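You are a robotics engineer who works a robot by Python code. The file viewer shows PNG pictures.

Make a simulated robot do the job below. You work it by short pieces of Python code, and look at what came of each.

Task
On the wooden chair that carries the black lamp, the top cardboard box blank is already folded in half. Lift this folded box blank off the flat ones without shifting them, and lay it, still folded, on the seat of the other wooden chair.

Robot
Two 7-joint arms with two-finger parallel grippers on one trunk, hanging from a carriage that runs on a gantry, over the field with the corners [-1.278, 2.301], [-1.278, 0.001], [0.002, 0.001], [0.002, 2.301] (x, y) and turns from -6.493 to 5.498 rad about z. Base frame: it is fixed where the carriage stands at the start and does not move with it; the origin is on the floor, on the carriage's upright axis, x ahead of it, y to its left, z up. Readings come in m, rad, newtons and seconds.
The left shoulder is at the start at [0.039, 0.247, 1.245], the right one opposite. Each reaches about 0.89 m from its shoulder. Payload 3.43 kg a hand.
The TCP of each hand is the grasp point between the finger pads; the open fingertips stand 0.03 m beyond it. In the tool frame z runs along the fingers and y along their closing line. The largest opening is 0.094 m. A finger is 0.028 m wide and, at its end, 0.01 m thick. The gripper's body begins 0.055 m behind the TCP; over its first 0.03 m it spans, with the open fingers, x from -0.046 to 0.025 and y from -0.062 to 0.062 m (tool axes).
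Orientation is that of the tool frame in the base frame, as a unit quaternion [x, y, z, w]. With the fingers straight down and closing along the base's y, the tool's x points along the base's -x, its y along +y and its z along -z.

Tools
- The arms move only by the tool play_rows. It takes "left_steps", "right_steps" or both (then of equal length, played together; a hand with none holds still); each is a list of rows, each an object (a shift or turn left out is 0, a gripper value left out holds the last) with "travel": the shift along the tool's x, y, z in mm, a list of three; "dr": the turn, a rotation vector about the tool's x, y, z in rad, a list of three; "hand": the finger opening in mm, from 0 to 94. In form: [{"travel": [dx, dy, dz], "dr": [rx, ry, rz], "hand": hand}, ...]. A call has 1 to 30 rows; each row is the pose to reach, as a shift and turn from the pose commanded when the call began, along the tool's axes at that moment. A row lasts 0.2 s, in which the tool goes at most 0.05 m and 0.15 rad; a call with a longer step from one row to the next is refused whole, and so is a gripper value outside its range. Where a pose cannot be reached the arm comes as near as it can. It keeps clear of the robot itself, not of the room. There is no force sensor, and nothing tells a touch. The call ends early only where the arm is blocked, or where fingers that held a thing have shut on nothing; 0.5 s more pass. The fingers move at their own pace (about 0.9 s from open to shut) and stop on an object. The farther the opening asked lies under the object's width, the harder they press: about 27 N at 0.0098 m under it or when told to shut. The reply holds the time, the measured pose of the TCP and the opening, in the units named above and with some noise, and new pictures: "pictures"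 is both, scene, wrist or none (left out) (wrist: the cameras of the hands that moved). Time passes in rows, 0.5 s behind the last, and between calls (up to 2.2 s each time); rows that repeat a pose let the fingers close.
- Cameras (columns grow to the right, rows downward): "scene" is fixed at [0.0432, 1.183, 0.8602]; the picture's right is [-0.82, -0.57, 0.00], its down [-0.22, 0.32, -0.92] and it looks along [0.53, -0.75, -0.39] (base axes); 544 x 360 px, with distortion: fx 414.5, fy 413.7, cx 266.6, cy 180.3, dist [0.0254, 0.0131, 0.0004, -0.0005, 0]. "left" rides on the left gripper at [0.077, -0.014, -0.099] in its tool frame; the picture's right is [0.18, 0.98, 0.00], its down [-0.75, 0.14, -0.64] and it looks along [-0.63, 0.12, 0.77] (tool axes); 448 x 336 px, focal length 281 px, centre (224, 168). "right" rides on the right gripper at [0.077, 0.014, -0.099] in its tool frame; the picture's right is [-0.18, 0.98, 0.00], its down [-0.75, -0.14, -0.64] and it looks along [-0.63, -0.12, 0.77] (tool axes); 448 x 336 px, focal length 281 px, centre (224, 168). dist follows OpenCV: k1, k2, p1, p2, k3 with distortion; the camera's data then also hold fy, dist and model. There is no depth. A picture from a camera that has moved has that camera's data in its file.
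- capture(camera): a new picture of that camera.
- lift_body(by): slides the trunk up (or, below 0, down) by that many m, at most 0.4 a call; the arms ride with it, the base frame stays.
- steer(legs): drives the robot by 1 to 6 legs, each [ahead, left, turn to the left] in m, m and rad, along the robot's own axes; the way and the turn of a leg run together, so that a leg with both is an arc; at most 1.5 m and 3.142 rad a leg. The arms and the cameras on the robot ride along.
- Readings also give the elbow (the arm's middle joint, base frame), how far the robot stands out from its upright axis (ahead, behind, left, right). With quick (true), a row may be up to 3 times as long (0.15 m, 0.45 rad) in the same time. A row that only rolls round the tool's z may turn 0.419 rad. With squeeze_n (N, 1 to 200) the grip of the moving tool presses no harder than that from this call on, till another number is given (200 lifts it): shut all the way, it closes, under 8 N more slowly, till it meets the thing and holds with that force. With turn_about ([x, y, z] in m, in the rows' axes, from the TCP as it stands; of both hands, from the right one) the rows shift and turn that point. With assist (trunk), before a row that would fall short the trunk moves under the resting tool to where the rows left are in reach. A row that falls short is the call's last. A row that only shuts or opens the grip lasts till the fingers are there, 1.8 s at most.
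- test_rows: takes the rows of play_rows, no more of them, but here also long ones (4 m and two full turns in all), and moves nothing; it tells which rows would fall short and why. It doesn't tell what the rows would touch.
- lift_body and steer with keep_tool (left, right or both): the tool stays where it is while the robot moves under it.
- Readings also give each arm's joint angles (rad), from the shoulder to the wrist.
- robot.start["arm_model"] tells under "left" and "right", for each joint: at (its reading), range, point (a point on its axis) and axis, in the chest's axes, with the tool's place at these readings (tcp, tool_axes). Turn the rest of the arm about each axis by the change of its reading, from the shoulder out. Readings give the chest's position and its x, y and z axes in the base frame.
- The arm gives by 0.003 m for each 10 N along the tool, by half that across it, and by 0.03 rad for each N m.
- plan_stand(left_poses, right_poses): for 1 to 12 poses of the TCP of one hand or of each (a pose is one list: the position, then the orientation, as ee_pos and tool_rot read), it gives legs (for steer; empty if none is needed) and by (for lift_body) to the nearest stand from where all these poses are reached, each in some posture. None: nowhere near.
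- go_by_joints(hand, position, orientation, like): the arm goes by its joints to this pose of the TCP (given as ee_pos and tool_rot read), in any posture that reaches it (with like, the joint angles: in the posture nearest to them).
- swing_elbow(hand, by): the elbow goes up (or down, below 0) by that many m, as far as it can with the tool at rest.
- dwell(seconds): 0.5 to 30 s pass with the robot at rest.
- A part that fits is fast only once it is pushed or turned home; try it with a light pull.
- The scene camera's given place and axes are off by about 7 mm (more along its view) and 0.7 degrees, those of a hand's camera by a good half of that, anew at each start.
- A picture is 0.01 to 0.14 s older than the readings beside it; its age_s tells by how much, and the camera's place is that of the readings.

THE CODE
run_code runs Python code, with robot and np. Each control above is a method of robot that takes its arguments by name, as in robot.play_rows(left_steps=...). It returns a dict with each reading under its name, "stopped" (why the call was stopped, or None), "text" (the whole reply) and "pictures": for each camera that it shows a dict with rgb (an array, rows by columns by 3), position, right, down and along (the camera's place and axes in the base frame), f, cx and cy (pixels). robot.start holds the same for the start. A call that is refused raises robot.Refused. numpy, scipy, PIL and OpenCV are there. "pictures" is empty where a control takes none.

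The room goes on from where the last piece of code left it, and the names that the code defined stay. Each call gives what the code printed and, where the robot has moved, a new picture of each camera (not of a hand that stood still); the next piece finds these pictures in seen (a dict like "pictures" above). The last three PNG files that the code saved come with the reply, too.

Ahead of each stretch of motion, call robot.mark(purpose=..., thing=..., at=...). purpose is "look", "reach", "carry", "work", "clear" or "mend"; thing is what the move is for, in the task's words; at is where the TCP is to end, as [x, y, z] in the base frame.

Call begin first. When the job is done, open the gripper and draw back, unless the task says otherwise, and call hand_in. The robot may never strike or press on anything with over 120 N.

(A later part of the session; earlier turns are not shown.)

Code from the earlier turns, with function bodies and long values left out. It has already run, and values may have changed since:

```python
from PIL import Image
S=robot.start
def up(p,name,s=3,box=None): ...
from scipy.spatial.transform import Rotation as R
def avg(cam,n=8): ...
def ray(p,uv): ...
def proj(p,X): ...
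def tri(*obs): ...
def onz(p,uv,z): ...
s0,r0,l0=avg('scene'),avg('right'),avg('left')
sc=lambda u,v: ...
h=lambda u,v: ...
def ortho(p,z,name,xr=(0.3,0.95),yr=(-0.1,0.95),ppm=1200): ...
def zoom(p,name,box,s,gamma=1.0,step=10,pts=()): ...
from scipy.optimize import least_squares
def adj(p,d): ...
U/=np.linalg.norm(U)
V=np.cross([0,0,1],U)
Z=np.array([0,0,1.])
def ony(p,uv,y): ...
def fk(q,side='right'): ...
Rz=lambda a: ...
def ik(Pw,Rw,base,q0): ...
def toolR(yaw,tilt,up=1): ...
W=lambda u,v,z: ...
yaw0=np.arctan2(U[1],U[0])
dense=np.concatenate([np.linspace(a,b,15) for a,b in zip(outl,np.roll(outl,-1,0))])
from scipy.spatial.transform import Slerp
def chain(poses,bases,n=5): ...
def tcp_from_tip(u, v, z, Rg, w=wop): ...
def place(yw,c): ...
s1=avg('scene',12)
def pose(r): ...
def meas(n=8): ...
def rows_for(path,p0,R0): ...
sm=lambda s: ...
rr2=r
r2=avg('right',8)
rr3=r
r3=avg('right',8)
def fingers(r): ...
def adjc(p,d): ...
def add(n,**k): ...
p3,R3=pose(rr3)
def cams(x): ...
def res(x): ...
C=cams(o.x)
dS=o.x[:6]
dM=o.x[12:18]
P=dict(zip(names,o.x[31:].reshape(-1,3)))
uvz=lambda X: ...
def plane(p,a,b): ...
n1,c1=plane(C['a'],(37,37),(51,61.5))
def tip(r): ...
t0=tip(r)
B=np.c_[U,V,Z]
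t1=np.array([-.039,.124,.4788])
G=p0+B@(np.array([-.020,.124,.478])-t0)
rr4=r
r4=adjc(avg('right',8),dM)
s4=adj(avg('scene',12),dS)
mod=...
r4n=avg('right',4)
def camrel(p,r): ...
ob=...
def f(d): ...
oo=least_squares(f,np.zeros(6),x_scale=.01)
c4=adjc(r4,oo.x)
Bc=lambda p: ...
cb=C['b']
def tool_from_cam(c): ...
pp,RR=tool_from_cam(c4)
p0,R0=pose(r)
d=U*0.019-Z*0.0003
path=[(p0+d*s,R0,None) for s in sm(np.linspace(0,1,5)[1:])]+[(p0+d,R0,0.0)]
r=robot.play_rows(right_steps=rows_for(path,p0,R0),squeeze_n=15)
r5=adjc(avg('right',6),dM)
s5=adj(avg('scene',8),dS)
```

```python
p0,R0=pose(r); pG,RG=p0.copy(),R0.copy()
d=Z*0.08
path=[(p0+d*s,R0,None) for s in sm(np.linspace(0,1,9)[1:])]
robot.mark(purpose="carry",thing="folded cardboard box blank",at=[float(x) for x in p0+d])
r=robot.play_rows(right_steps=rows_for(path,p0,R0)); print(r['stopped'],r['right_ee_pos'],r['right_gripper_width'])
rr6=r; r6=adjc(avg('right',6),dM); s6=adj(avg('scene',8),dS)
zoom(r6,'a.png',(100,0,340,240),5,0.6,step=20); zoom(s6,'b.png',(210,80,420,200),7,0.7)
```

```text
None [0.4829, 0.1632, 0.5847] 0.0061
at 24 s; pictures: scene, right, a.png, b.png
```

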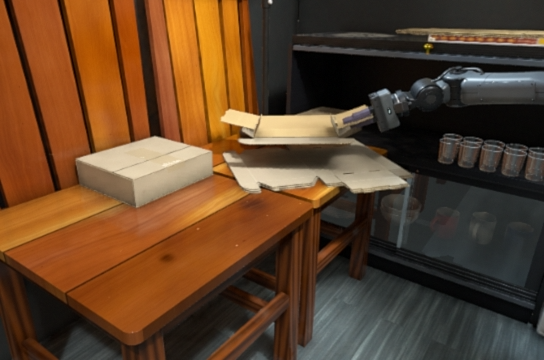

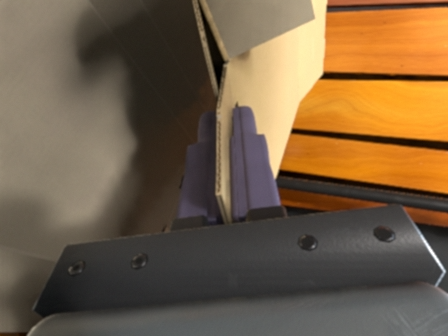

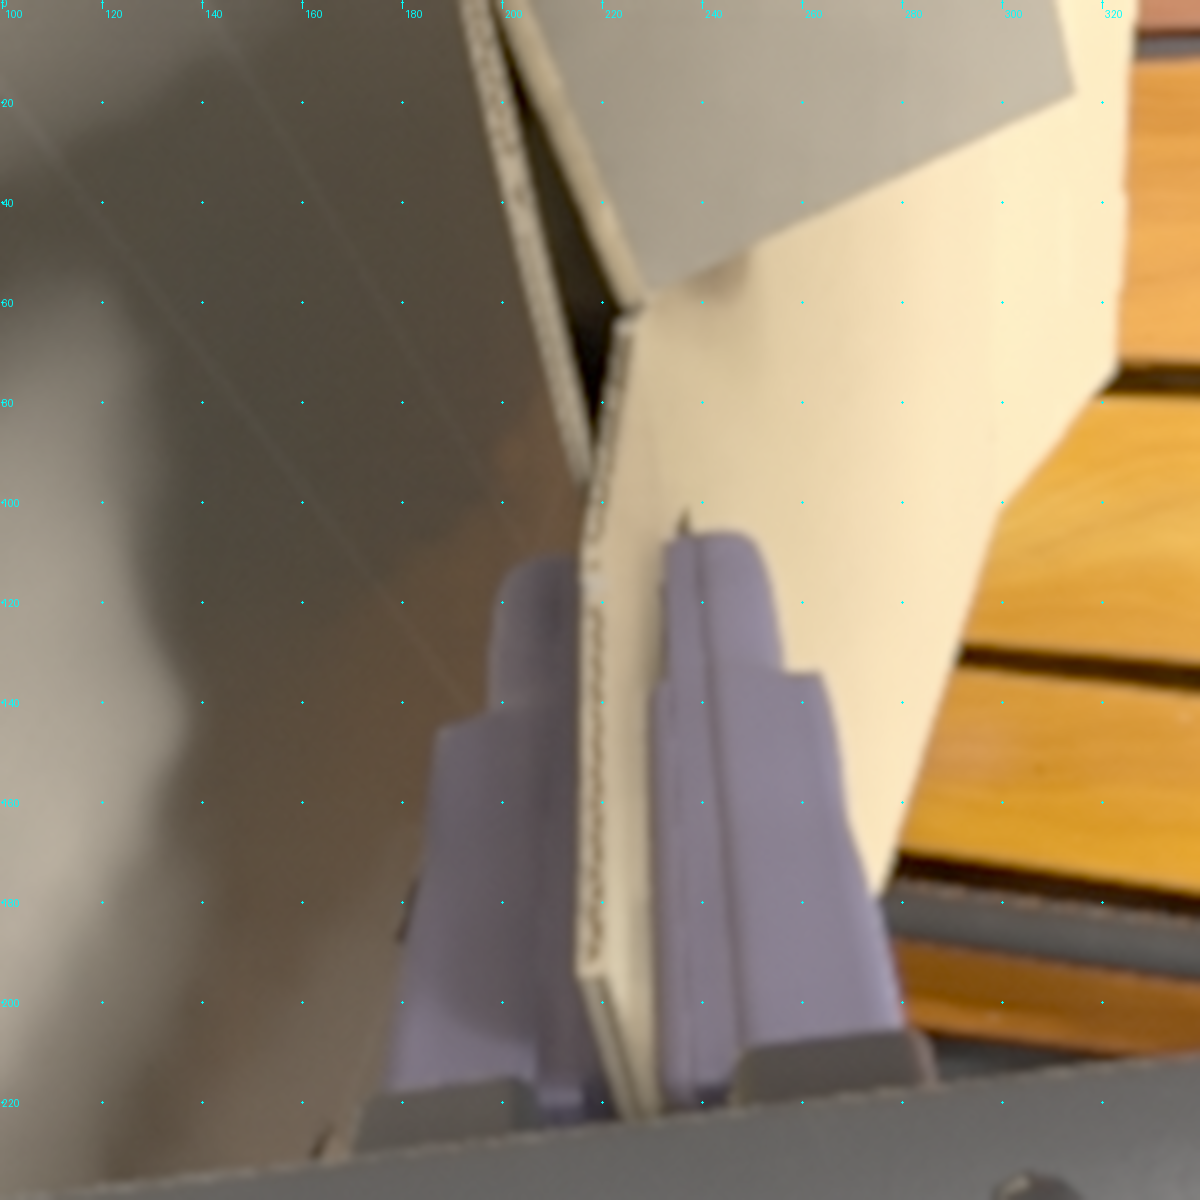

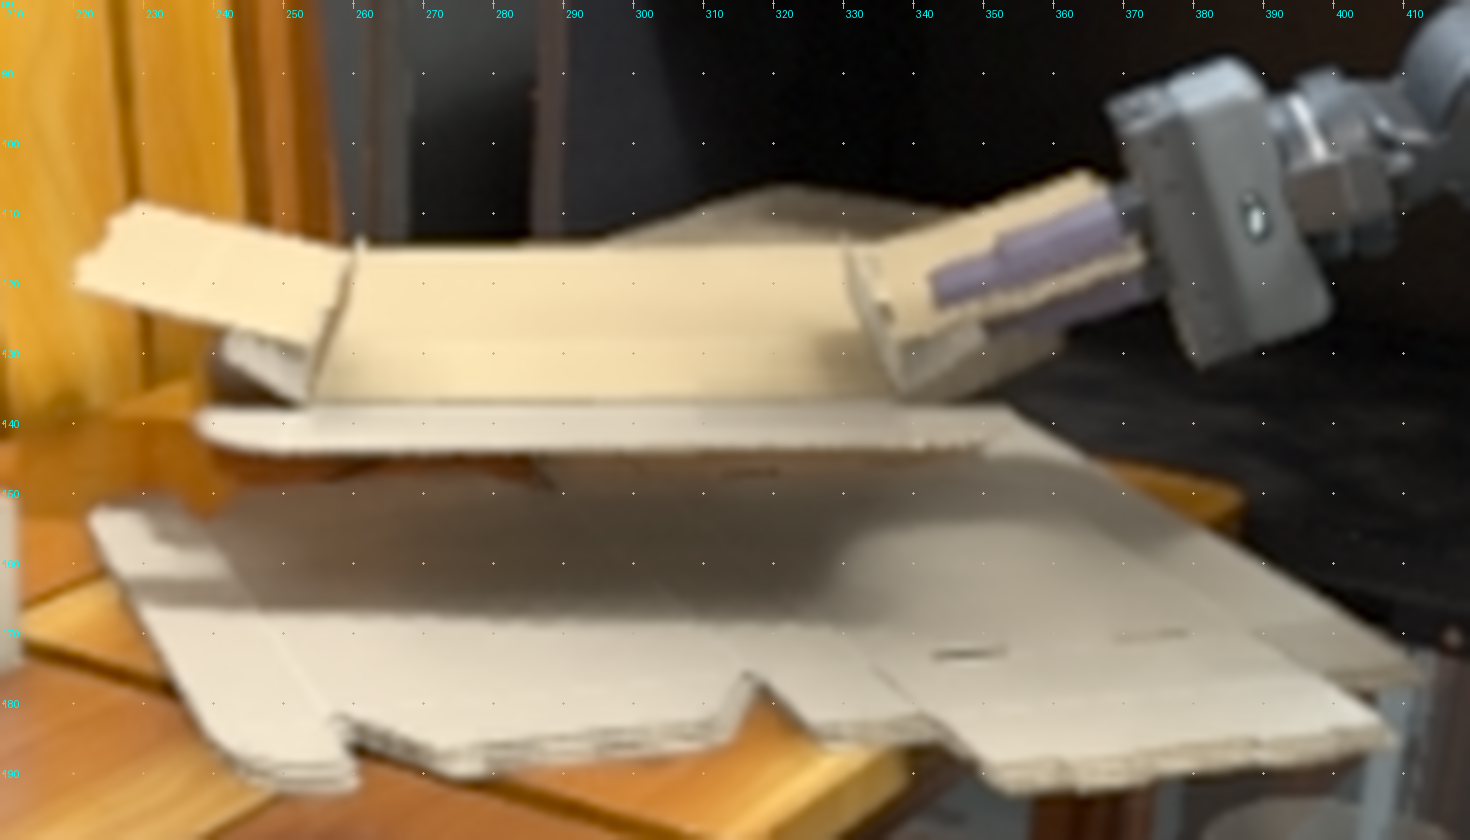

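```python
sA=C['s']; zs=0.4595
for n,uv in dict(seatFL=(440,985),seatL1=(200,880),seatFR=(935,622),boxN=(410,622),boxR=(638,524),ear=(760,578)).items(): print(n,onz(sA,h(*uv),zs))
loc=np.array([RG.T@(W(u+.002,v-.001,.465)-pG) for u,v in dense]); cloc=RG.T@(W(.113,.106,.467)-pG)
dy=np.radians(75)-yaw0; Rp=Rz(dy)@RG; PL=np.array([.603,.718,zs])-Rp@cloc
ol=loc@Rp.T+PL; print(PL,ol.min(0),ol.max(0),'box gap',np.min(np.hypot(np.maximum(.738-ol[:,0],0),np.maximum(ol[:,1]-.691,0))),'ear gap',np.min(np.hypot(ol[:,0]-.59,ol[:,1]-.47))-.02)
p0,R0=pose(r)
A=PL+0.03*Z
ctrl=[p0,p0+[0,.14,.05],A+[-.02,-.06,.13],A]
def bez(s): return sum(c*w for c,w in zip(ctrl,[(1-s)**3,3*s*(1-s)**2,3*s*s*(1-s),s**3]))
ss=sm(np.linspace(0,1,23)[1:])
path=[(bez(s),Rz(dy*min(1,sm(min(1,s/0.85))))@R0,None) for s in ss]
for p,Rr,_ in path:
    ol=loc@Rr.T+p
    print(p,np.min(np.linalg.norm(np.c_[np.maximum(.738-ol[:,0],0),np.maximum(np.maximum(ol[:,1]-.691,.45-ol[:,1]),0),np.maximum(ol[:,2]-.524,0)],axis=1)).round(3),ol[:,0].max().round(3))
print(robot.test_rows(right_steps=rows_for(path+[(PL,path[-1][1],None)],p0,R0))['text'])
zoom(s6,'a.png',(0,100,420,360),3,1,step=50,pts=[list(loc@Rp.T+PL)])
```

```text
seatFL [0.4295 0.9194 0.4595]
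seatL1 [0.5849 0.9402 0.4595]
seatFR [0.4347 0.4657 0.4595]
boxN [0.7383 0.6919 0.4595]
boxR [0.7371 0.4524 0.4595]
ear [0.5838 0.4799 0.4595]
[0.5456 0.5731 0.4965] [0.439  0.4942 0.4575] [0.7589 0.9252 0.4575] box gap 0.03164593658706971 ear gap 0.019954750628159632
[0.4829 0.1657 0.5856] 0.072 0.855
[0.483  0.1731 0.5881] 0.067 0.855
[0.4832 0.185  0.5921] 0.06 0.855
[0.4838 0.2013 0.597 ] 0.053 0.854
[0.485  0.2215 0.6027] 0.042 0.853
[0.4868 0.2455 0.6085] 0.046 0.851
[0.4893 0.2727 0.6141] 0.051 0.847
[0.4927 0.3024 0.6188] 0.056 0.84
[0.4968 0.3338 0.6222] 0.06 0.83
[0.5015 0.3661 0.6237] 0.061 0.816
[0.5068 0.3981 0.6231] 0.061 0.801
[0.5123 0.4291 0.62  ] 0.058 0.784
[0.5178 0.4581 0.6142] 0.052 0.769
[0.5232 0.4843 0.6059] 0.046 0.756
[0.5283 0.5073 0.5954] 0.042 0.749
[0.5328 0.5266 0.5833] 0.037 0.747
[0.5367 0.5421 0.5702] 0.034 0.75
[0.5399 0.5541 0.5571] 0.031 0.753
[0.5424 0.5628 0.5451] 0.032 0.756
[0.5442 0.5687 0.5353] 0.033 0.757
[0.5453 0.572  0.5288] 0.032 0.758
[0.5456 0.5731 0.5265] 0.032 0.759
every row is in reach
at 24 s; pictures: scene, a.png
```

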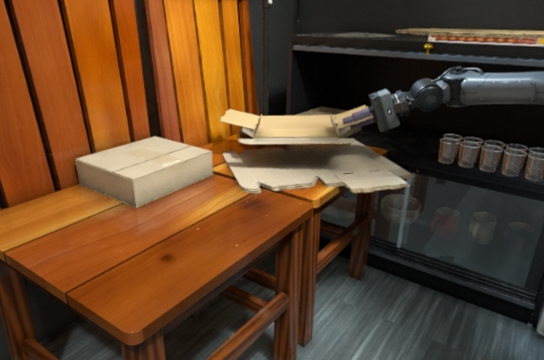

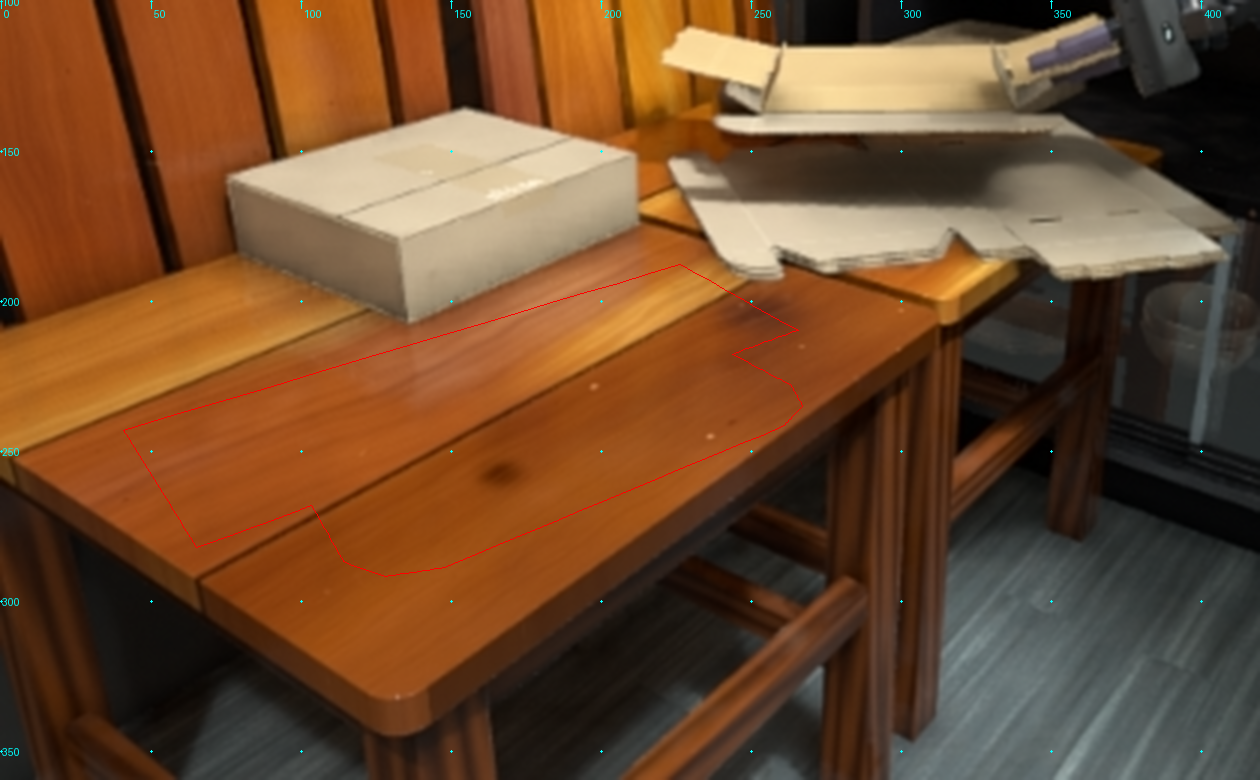

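```python
robot.mark(purpose="carry",thing="folded cardboard box blank",at=[float(x) for x in PL])
r=robot.play_rows(right_steps=rows_for(path,p0,R0)); print(r['text'])
rr7=r; r7=adjc(avg('right',6),dM); s7=adj(avg('scene',8),dS)
pp,RR=pose(r); print(R.from_matrix(RR@Rp.T).as_rotvec())
zoom(s7,'a.png',(0,80,380,320),4,0.8,step=50,pts=[list(loc@RR.T+pp)]+fingers(r))
```

```text
t: 28.9
left_ee_pos: [-0.1113, 1.012, 0.5318]
left_tool_rot: [-0.299, 0.954, 0.0, 0.0]
left_gripper_width: 0.0941
left_joint angles: [0.012, -0.01, 0.738, 1.686, -0.141, -1.688, -0.597]
left_elbow: [-0.2043, 0.6597, 0.7119]
right_ee_pos: [0.5436, 0.5742, 0.5247]
right_tool_rot: [0.108, 0.827, 0.547, 0.076]
right_gripper_width: 0.0061
right_joint angles: [0.421, 0.161, 0.295, 0.723, -0.939, -0.159, 1.23]
right_elbow: [0.2358, 0.2711, 0.7559]
right joints allow a turn about the tool's z of: [4.887, -6.283]
trunk travel left (down, up): [-0.283, 0.498]
robot x, y, heading: [-0.1091, 0.4043, 0.611]
stands out: [0.666, 0.094, 0.561, 0.45]
chest position: [-0.1099, 0.4068, 1.049]
chest axes: [[0.8211, 0.5708, 0.0], [-0.5708, 0.8211, 0.0], [0.0, 0.0, 1.0]]
[ 0.0008 -0.0108  0.0013]
at 29 s; pictures: scene, right, a.png
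```

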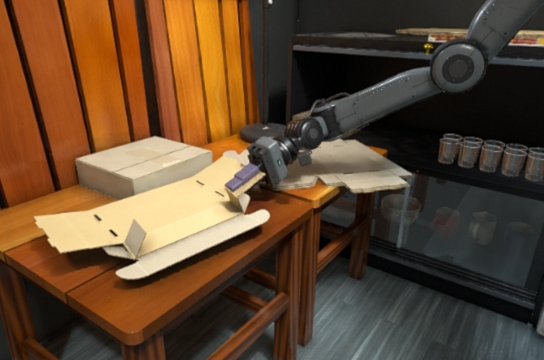

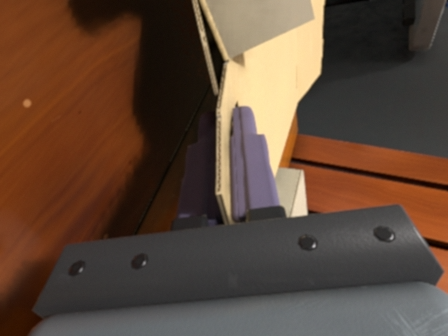

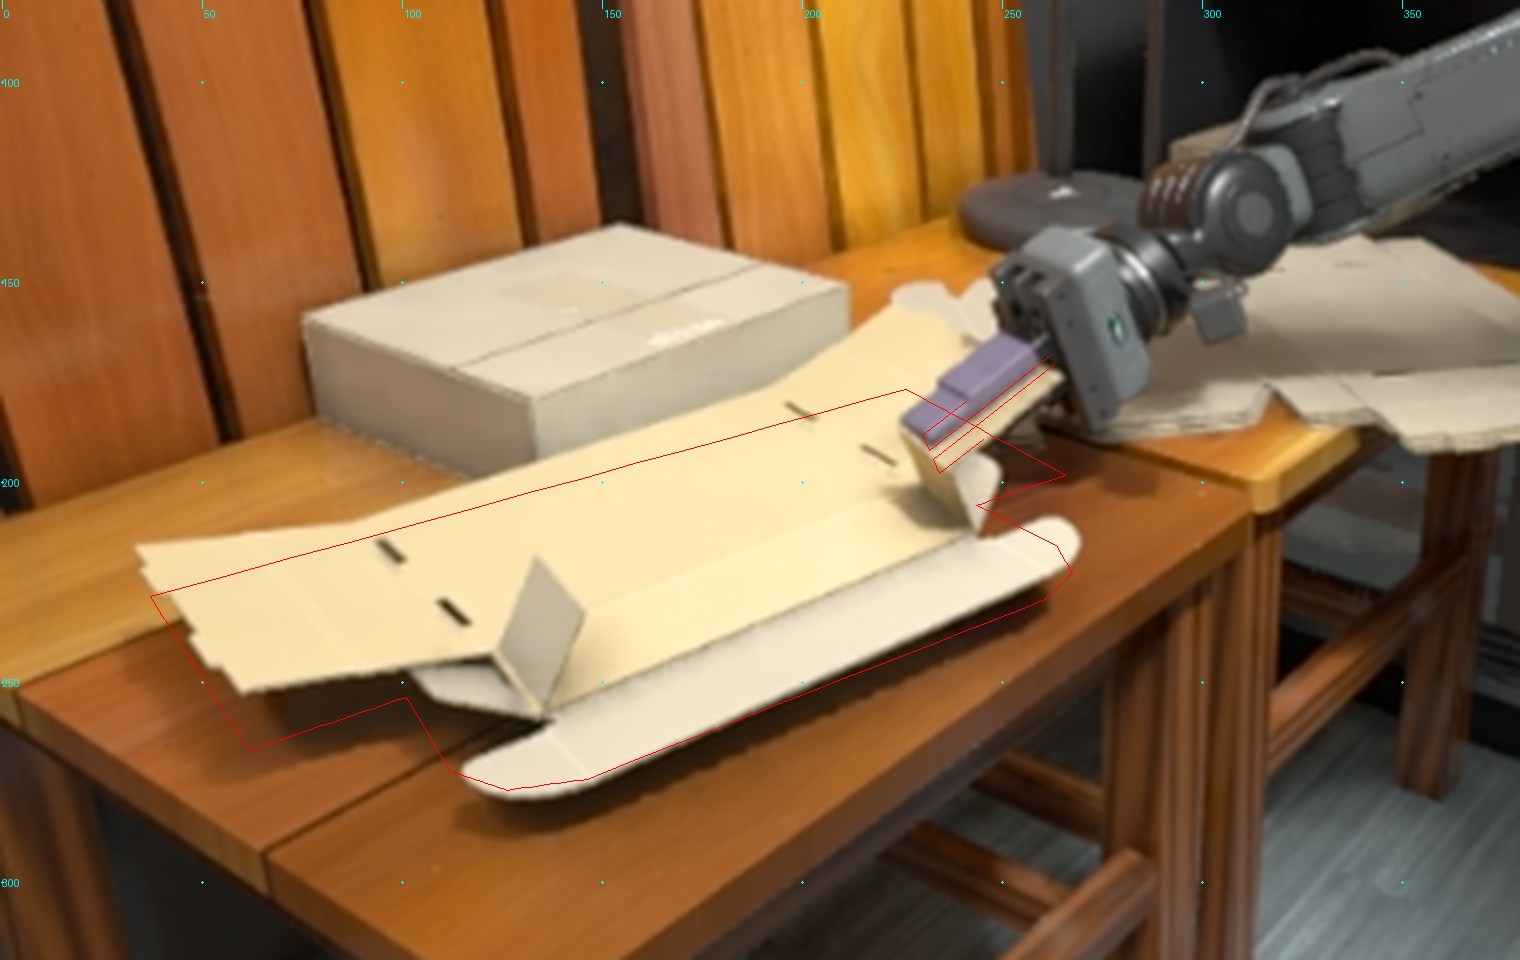

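```python
p0,R0=pose(r); tgt=PL+[0,0.001,-0.0003]
sl=Slerp([0,1],R.from_matrix([R0,Rp]))
path=[(p0+(tgt-p0)*s,sl(s).as_matrix(),None) for s in sm(np.linspace(0,1,6)[1:])]
robot.mark(purpose="carry",thing="folded cardboard box blank",at=[float(x) for x in tgt])
r=robot.play_rows(right_steps=rows_for(path,p0,R0)); print(r['stopped'],r['right_ee_pos'],r['right_gripper_width'])
if r['stopped'] is None and abs(r['right_ee_pos'][2]-tgt[2])<0.003:
    p0,R0=pose(r)
    robot.mark(purpose="clear",thing="folded cardboard box blank",at=[float(x) for x in p0])
    r=robot.play_rows(right_steps=[dict(hand=w) for w in (13,18,23,28)]); print(r['stopped'],r['right_ee_pos'],r['right_gripper_width'])
r8=adjc(avg('right',6),dM); s8=adj(avg('scene',8),dS)
zoom(r8,'b.png',(100,0,340,240),5,0.55,step=20); zoom(s8,'a.png',(0,80,380,320),4,0.8,step=50)
```

```text
None [0.5483, 0.5724, 0.4977] 0.0061
None [0.548, 0.5723, 0.4972] 0.0279
at 32 s; pictures: scene, right, b.png, a.png
```

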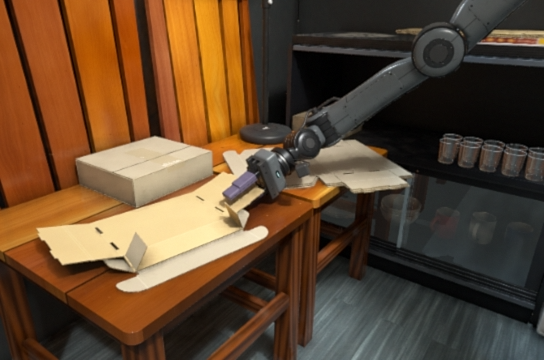

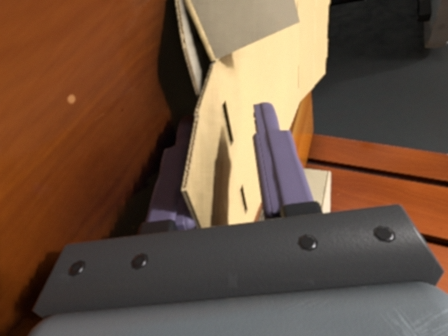

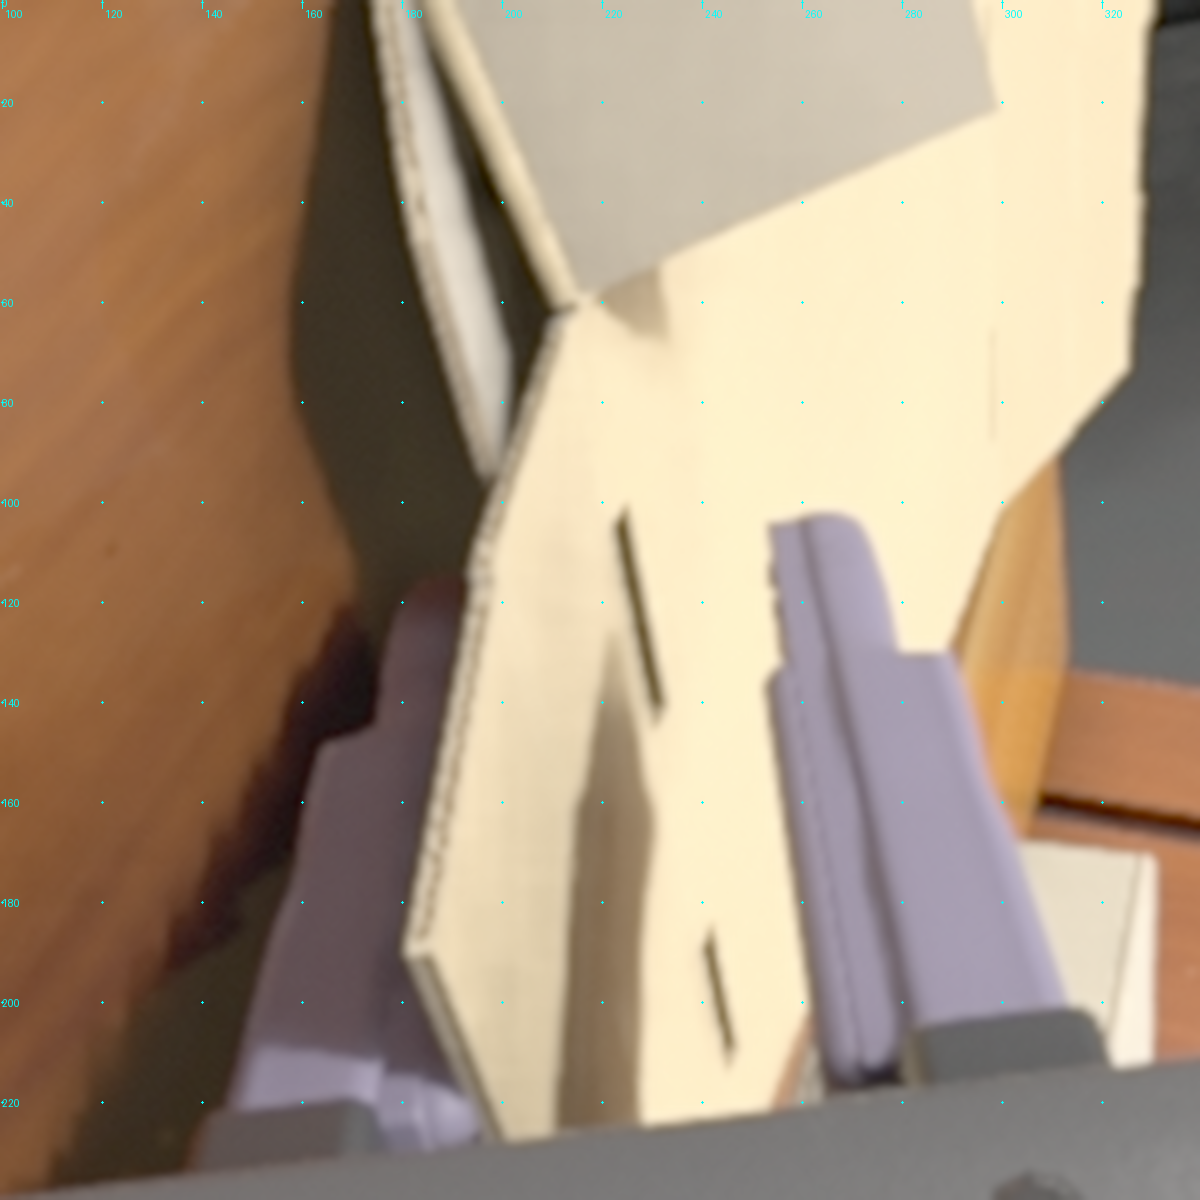

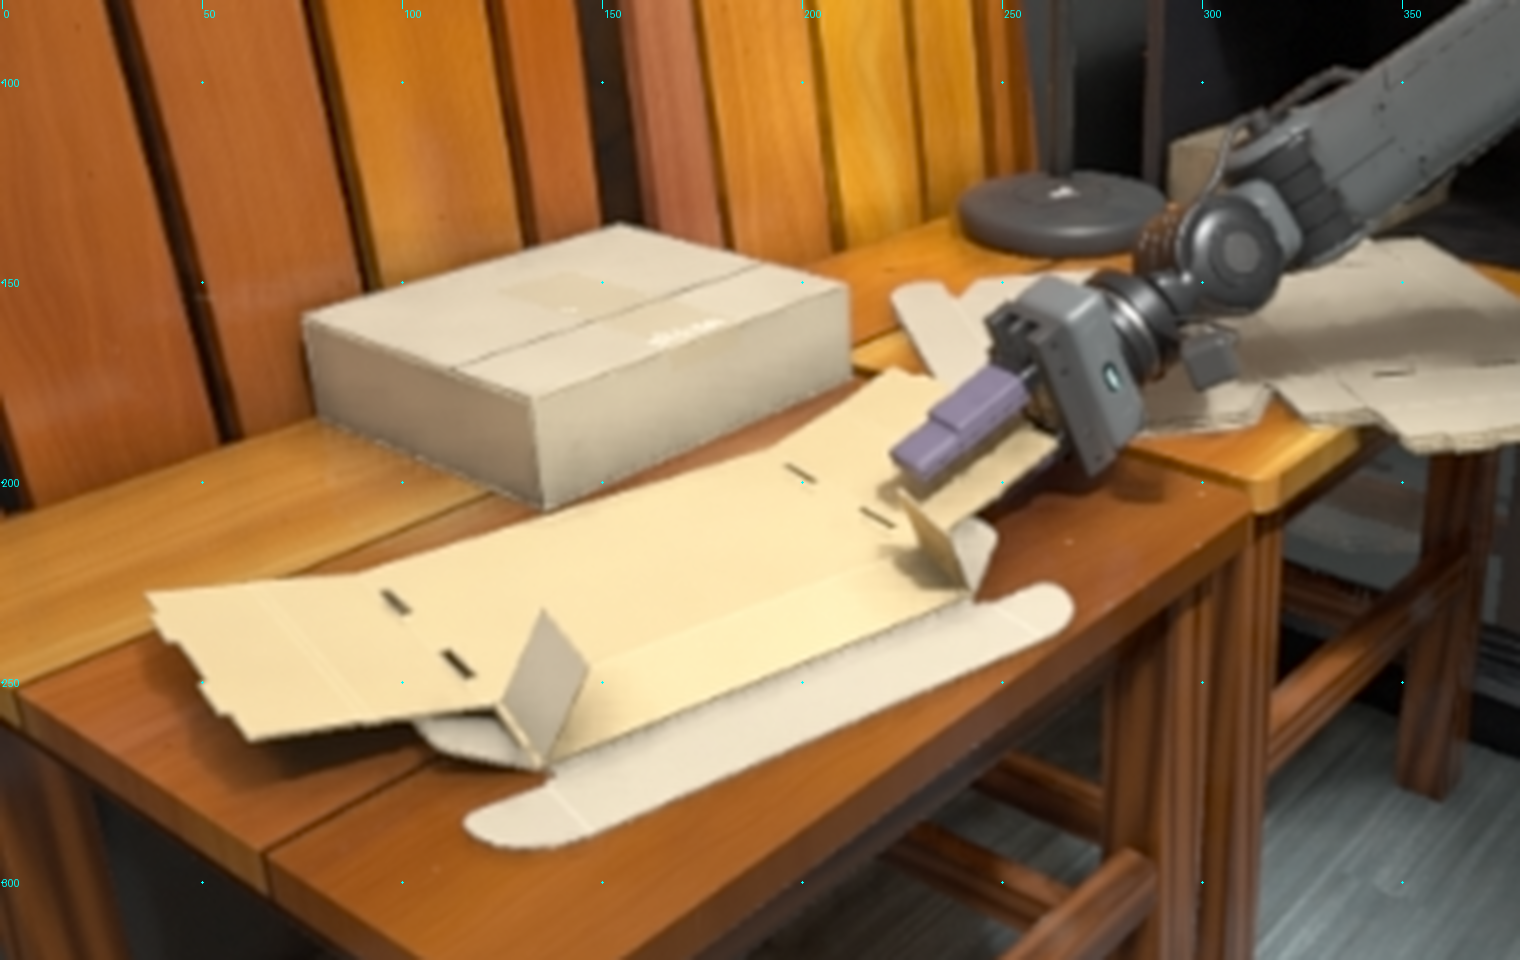

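```python
p0,R0=pose(r); ub=R0[:,2]*[1,1,0]; ub/=np.linalg.norm(ub)
bu=[(.005,0,None),(.018,.0005,None),(.036,.003,None),(.058,.007,None),(.08,.013,None),(.102,.024,None),(.121,.045,None),(.136,.072,.04),(.147,.10,.06),(.153,.122,.08),(.155,.13,.094)]
path=[(p0-ub*a+Z*c,R0,w) for a,c,w in bu]
robot.mark(purpose="clear",thing="folded cardboard box blank",at=[float(x) for x in path[-1][0]])
r=robot.play_rows(right_steps=rows_for(path,p0,R0)); print(r['stopped'],r['right_ee_pos'],r['right_gripper_width'])
s9=adj(avg('scene',12),dS)
zoom(s9,'a.png',(0,60,440,340),3,0.9,step=50)
zoom(s1,'t1.png',(200,115,420,200),6,0.9); zoom(s9,'t2.png',(200,115,420,200),6,0.9)
Image.fromarray(np.vstack([np.array(Image.open(n)) for n in ('t1.png','t2.png')])).save('b.png')
import os; os.remove('t1.png'); os.remove('t2.png')
```

```text
None [0.5058, 0.4246, 0.6279] 0.0939
at 34 s; pictures: scene, right, a.png, b.png
```

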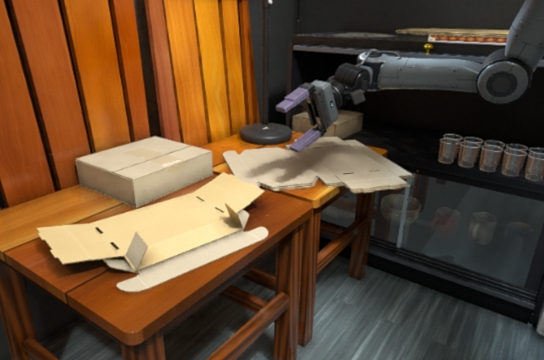

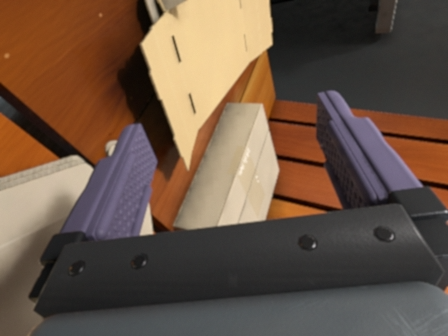

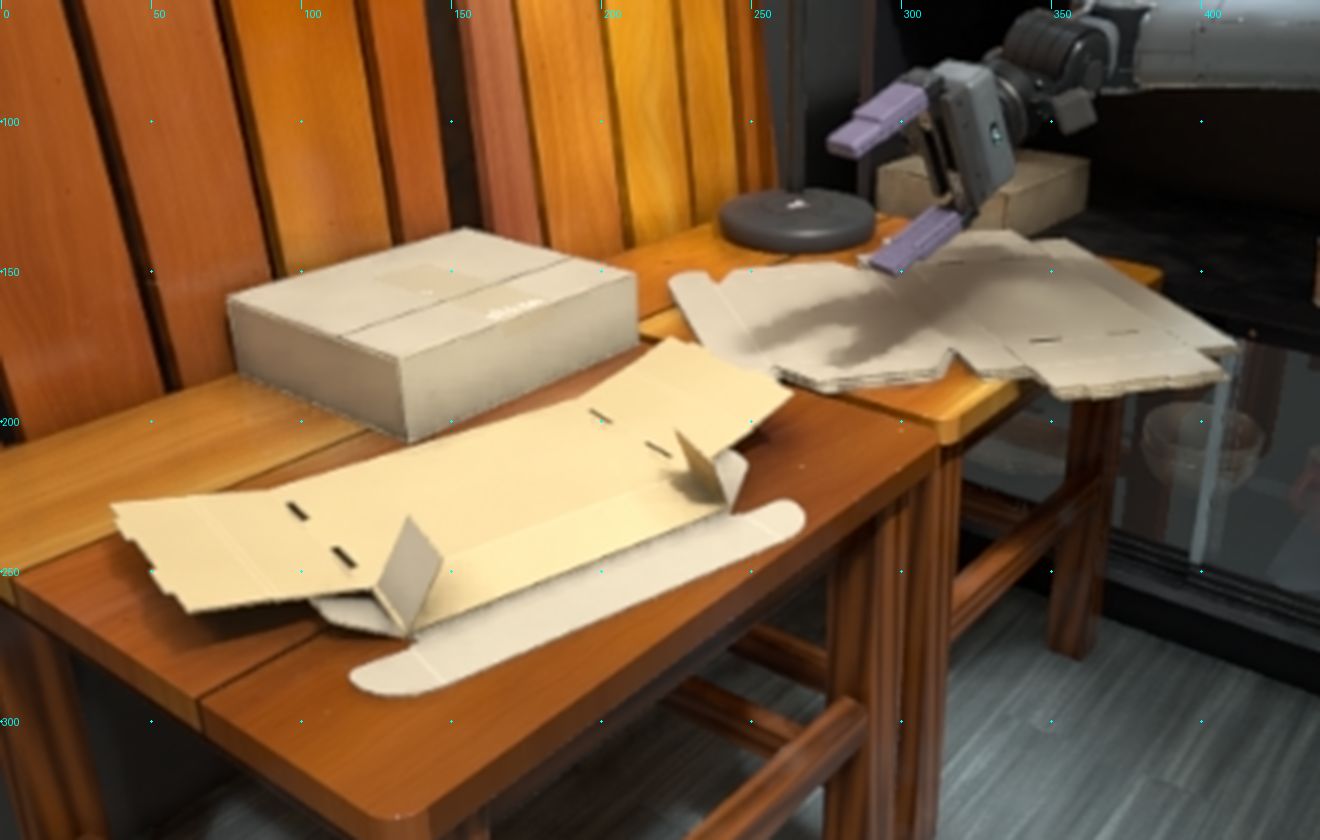

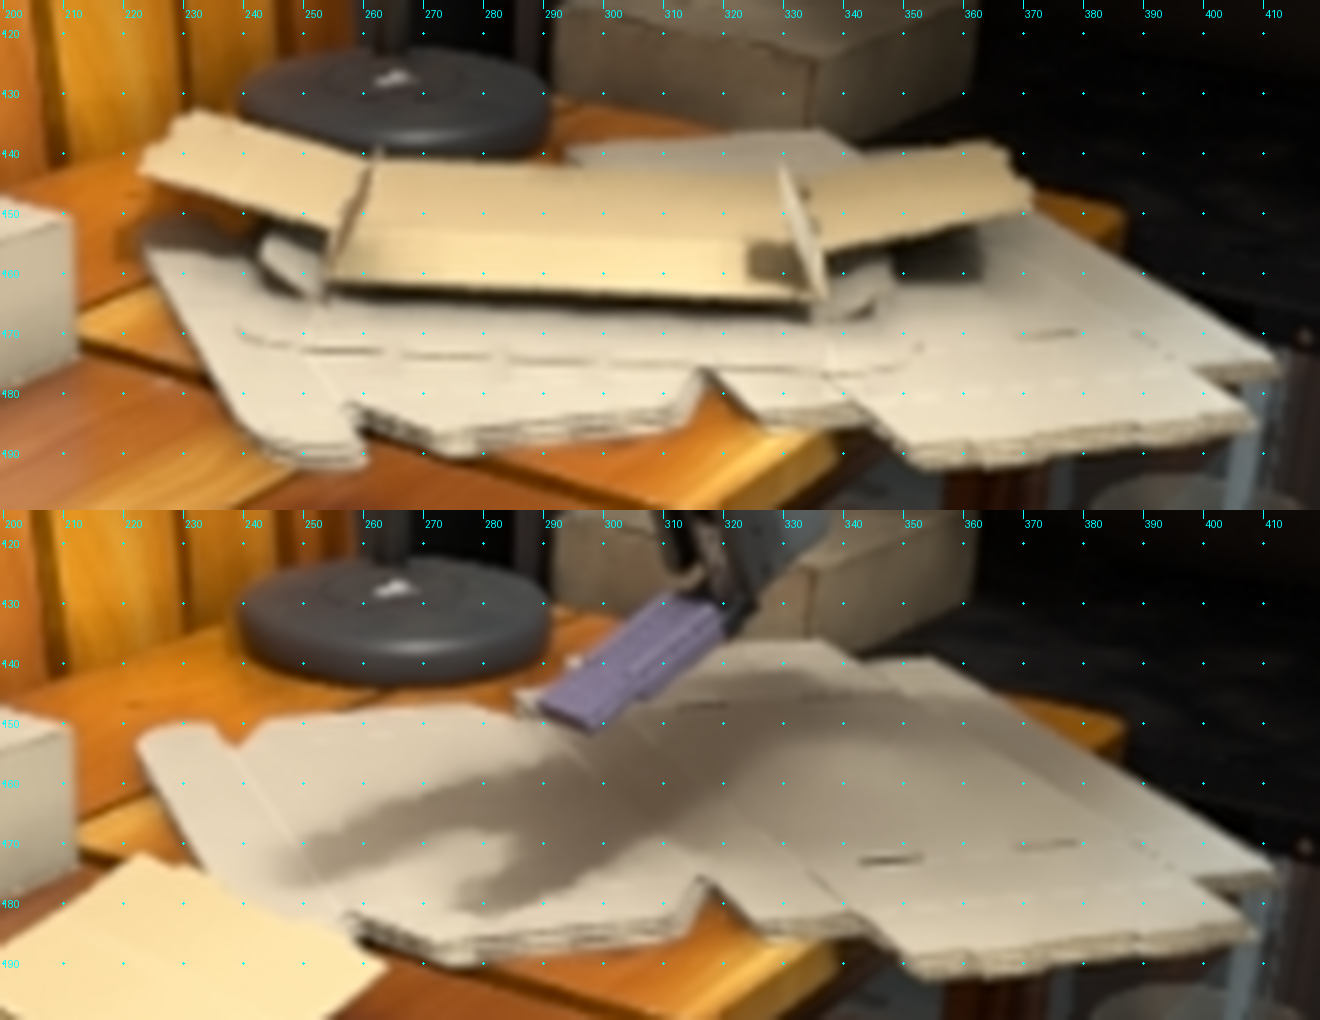

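Request:
hand_in()

```text
Handed in.
```

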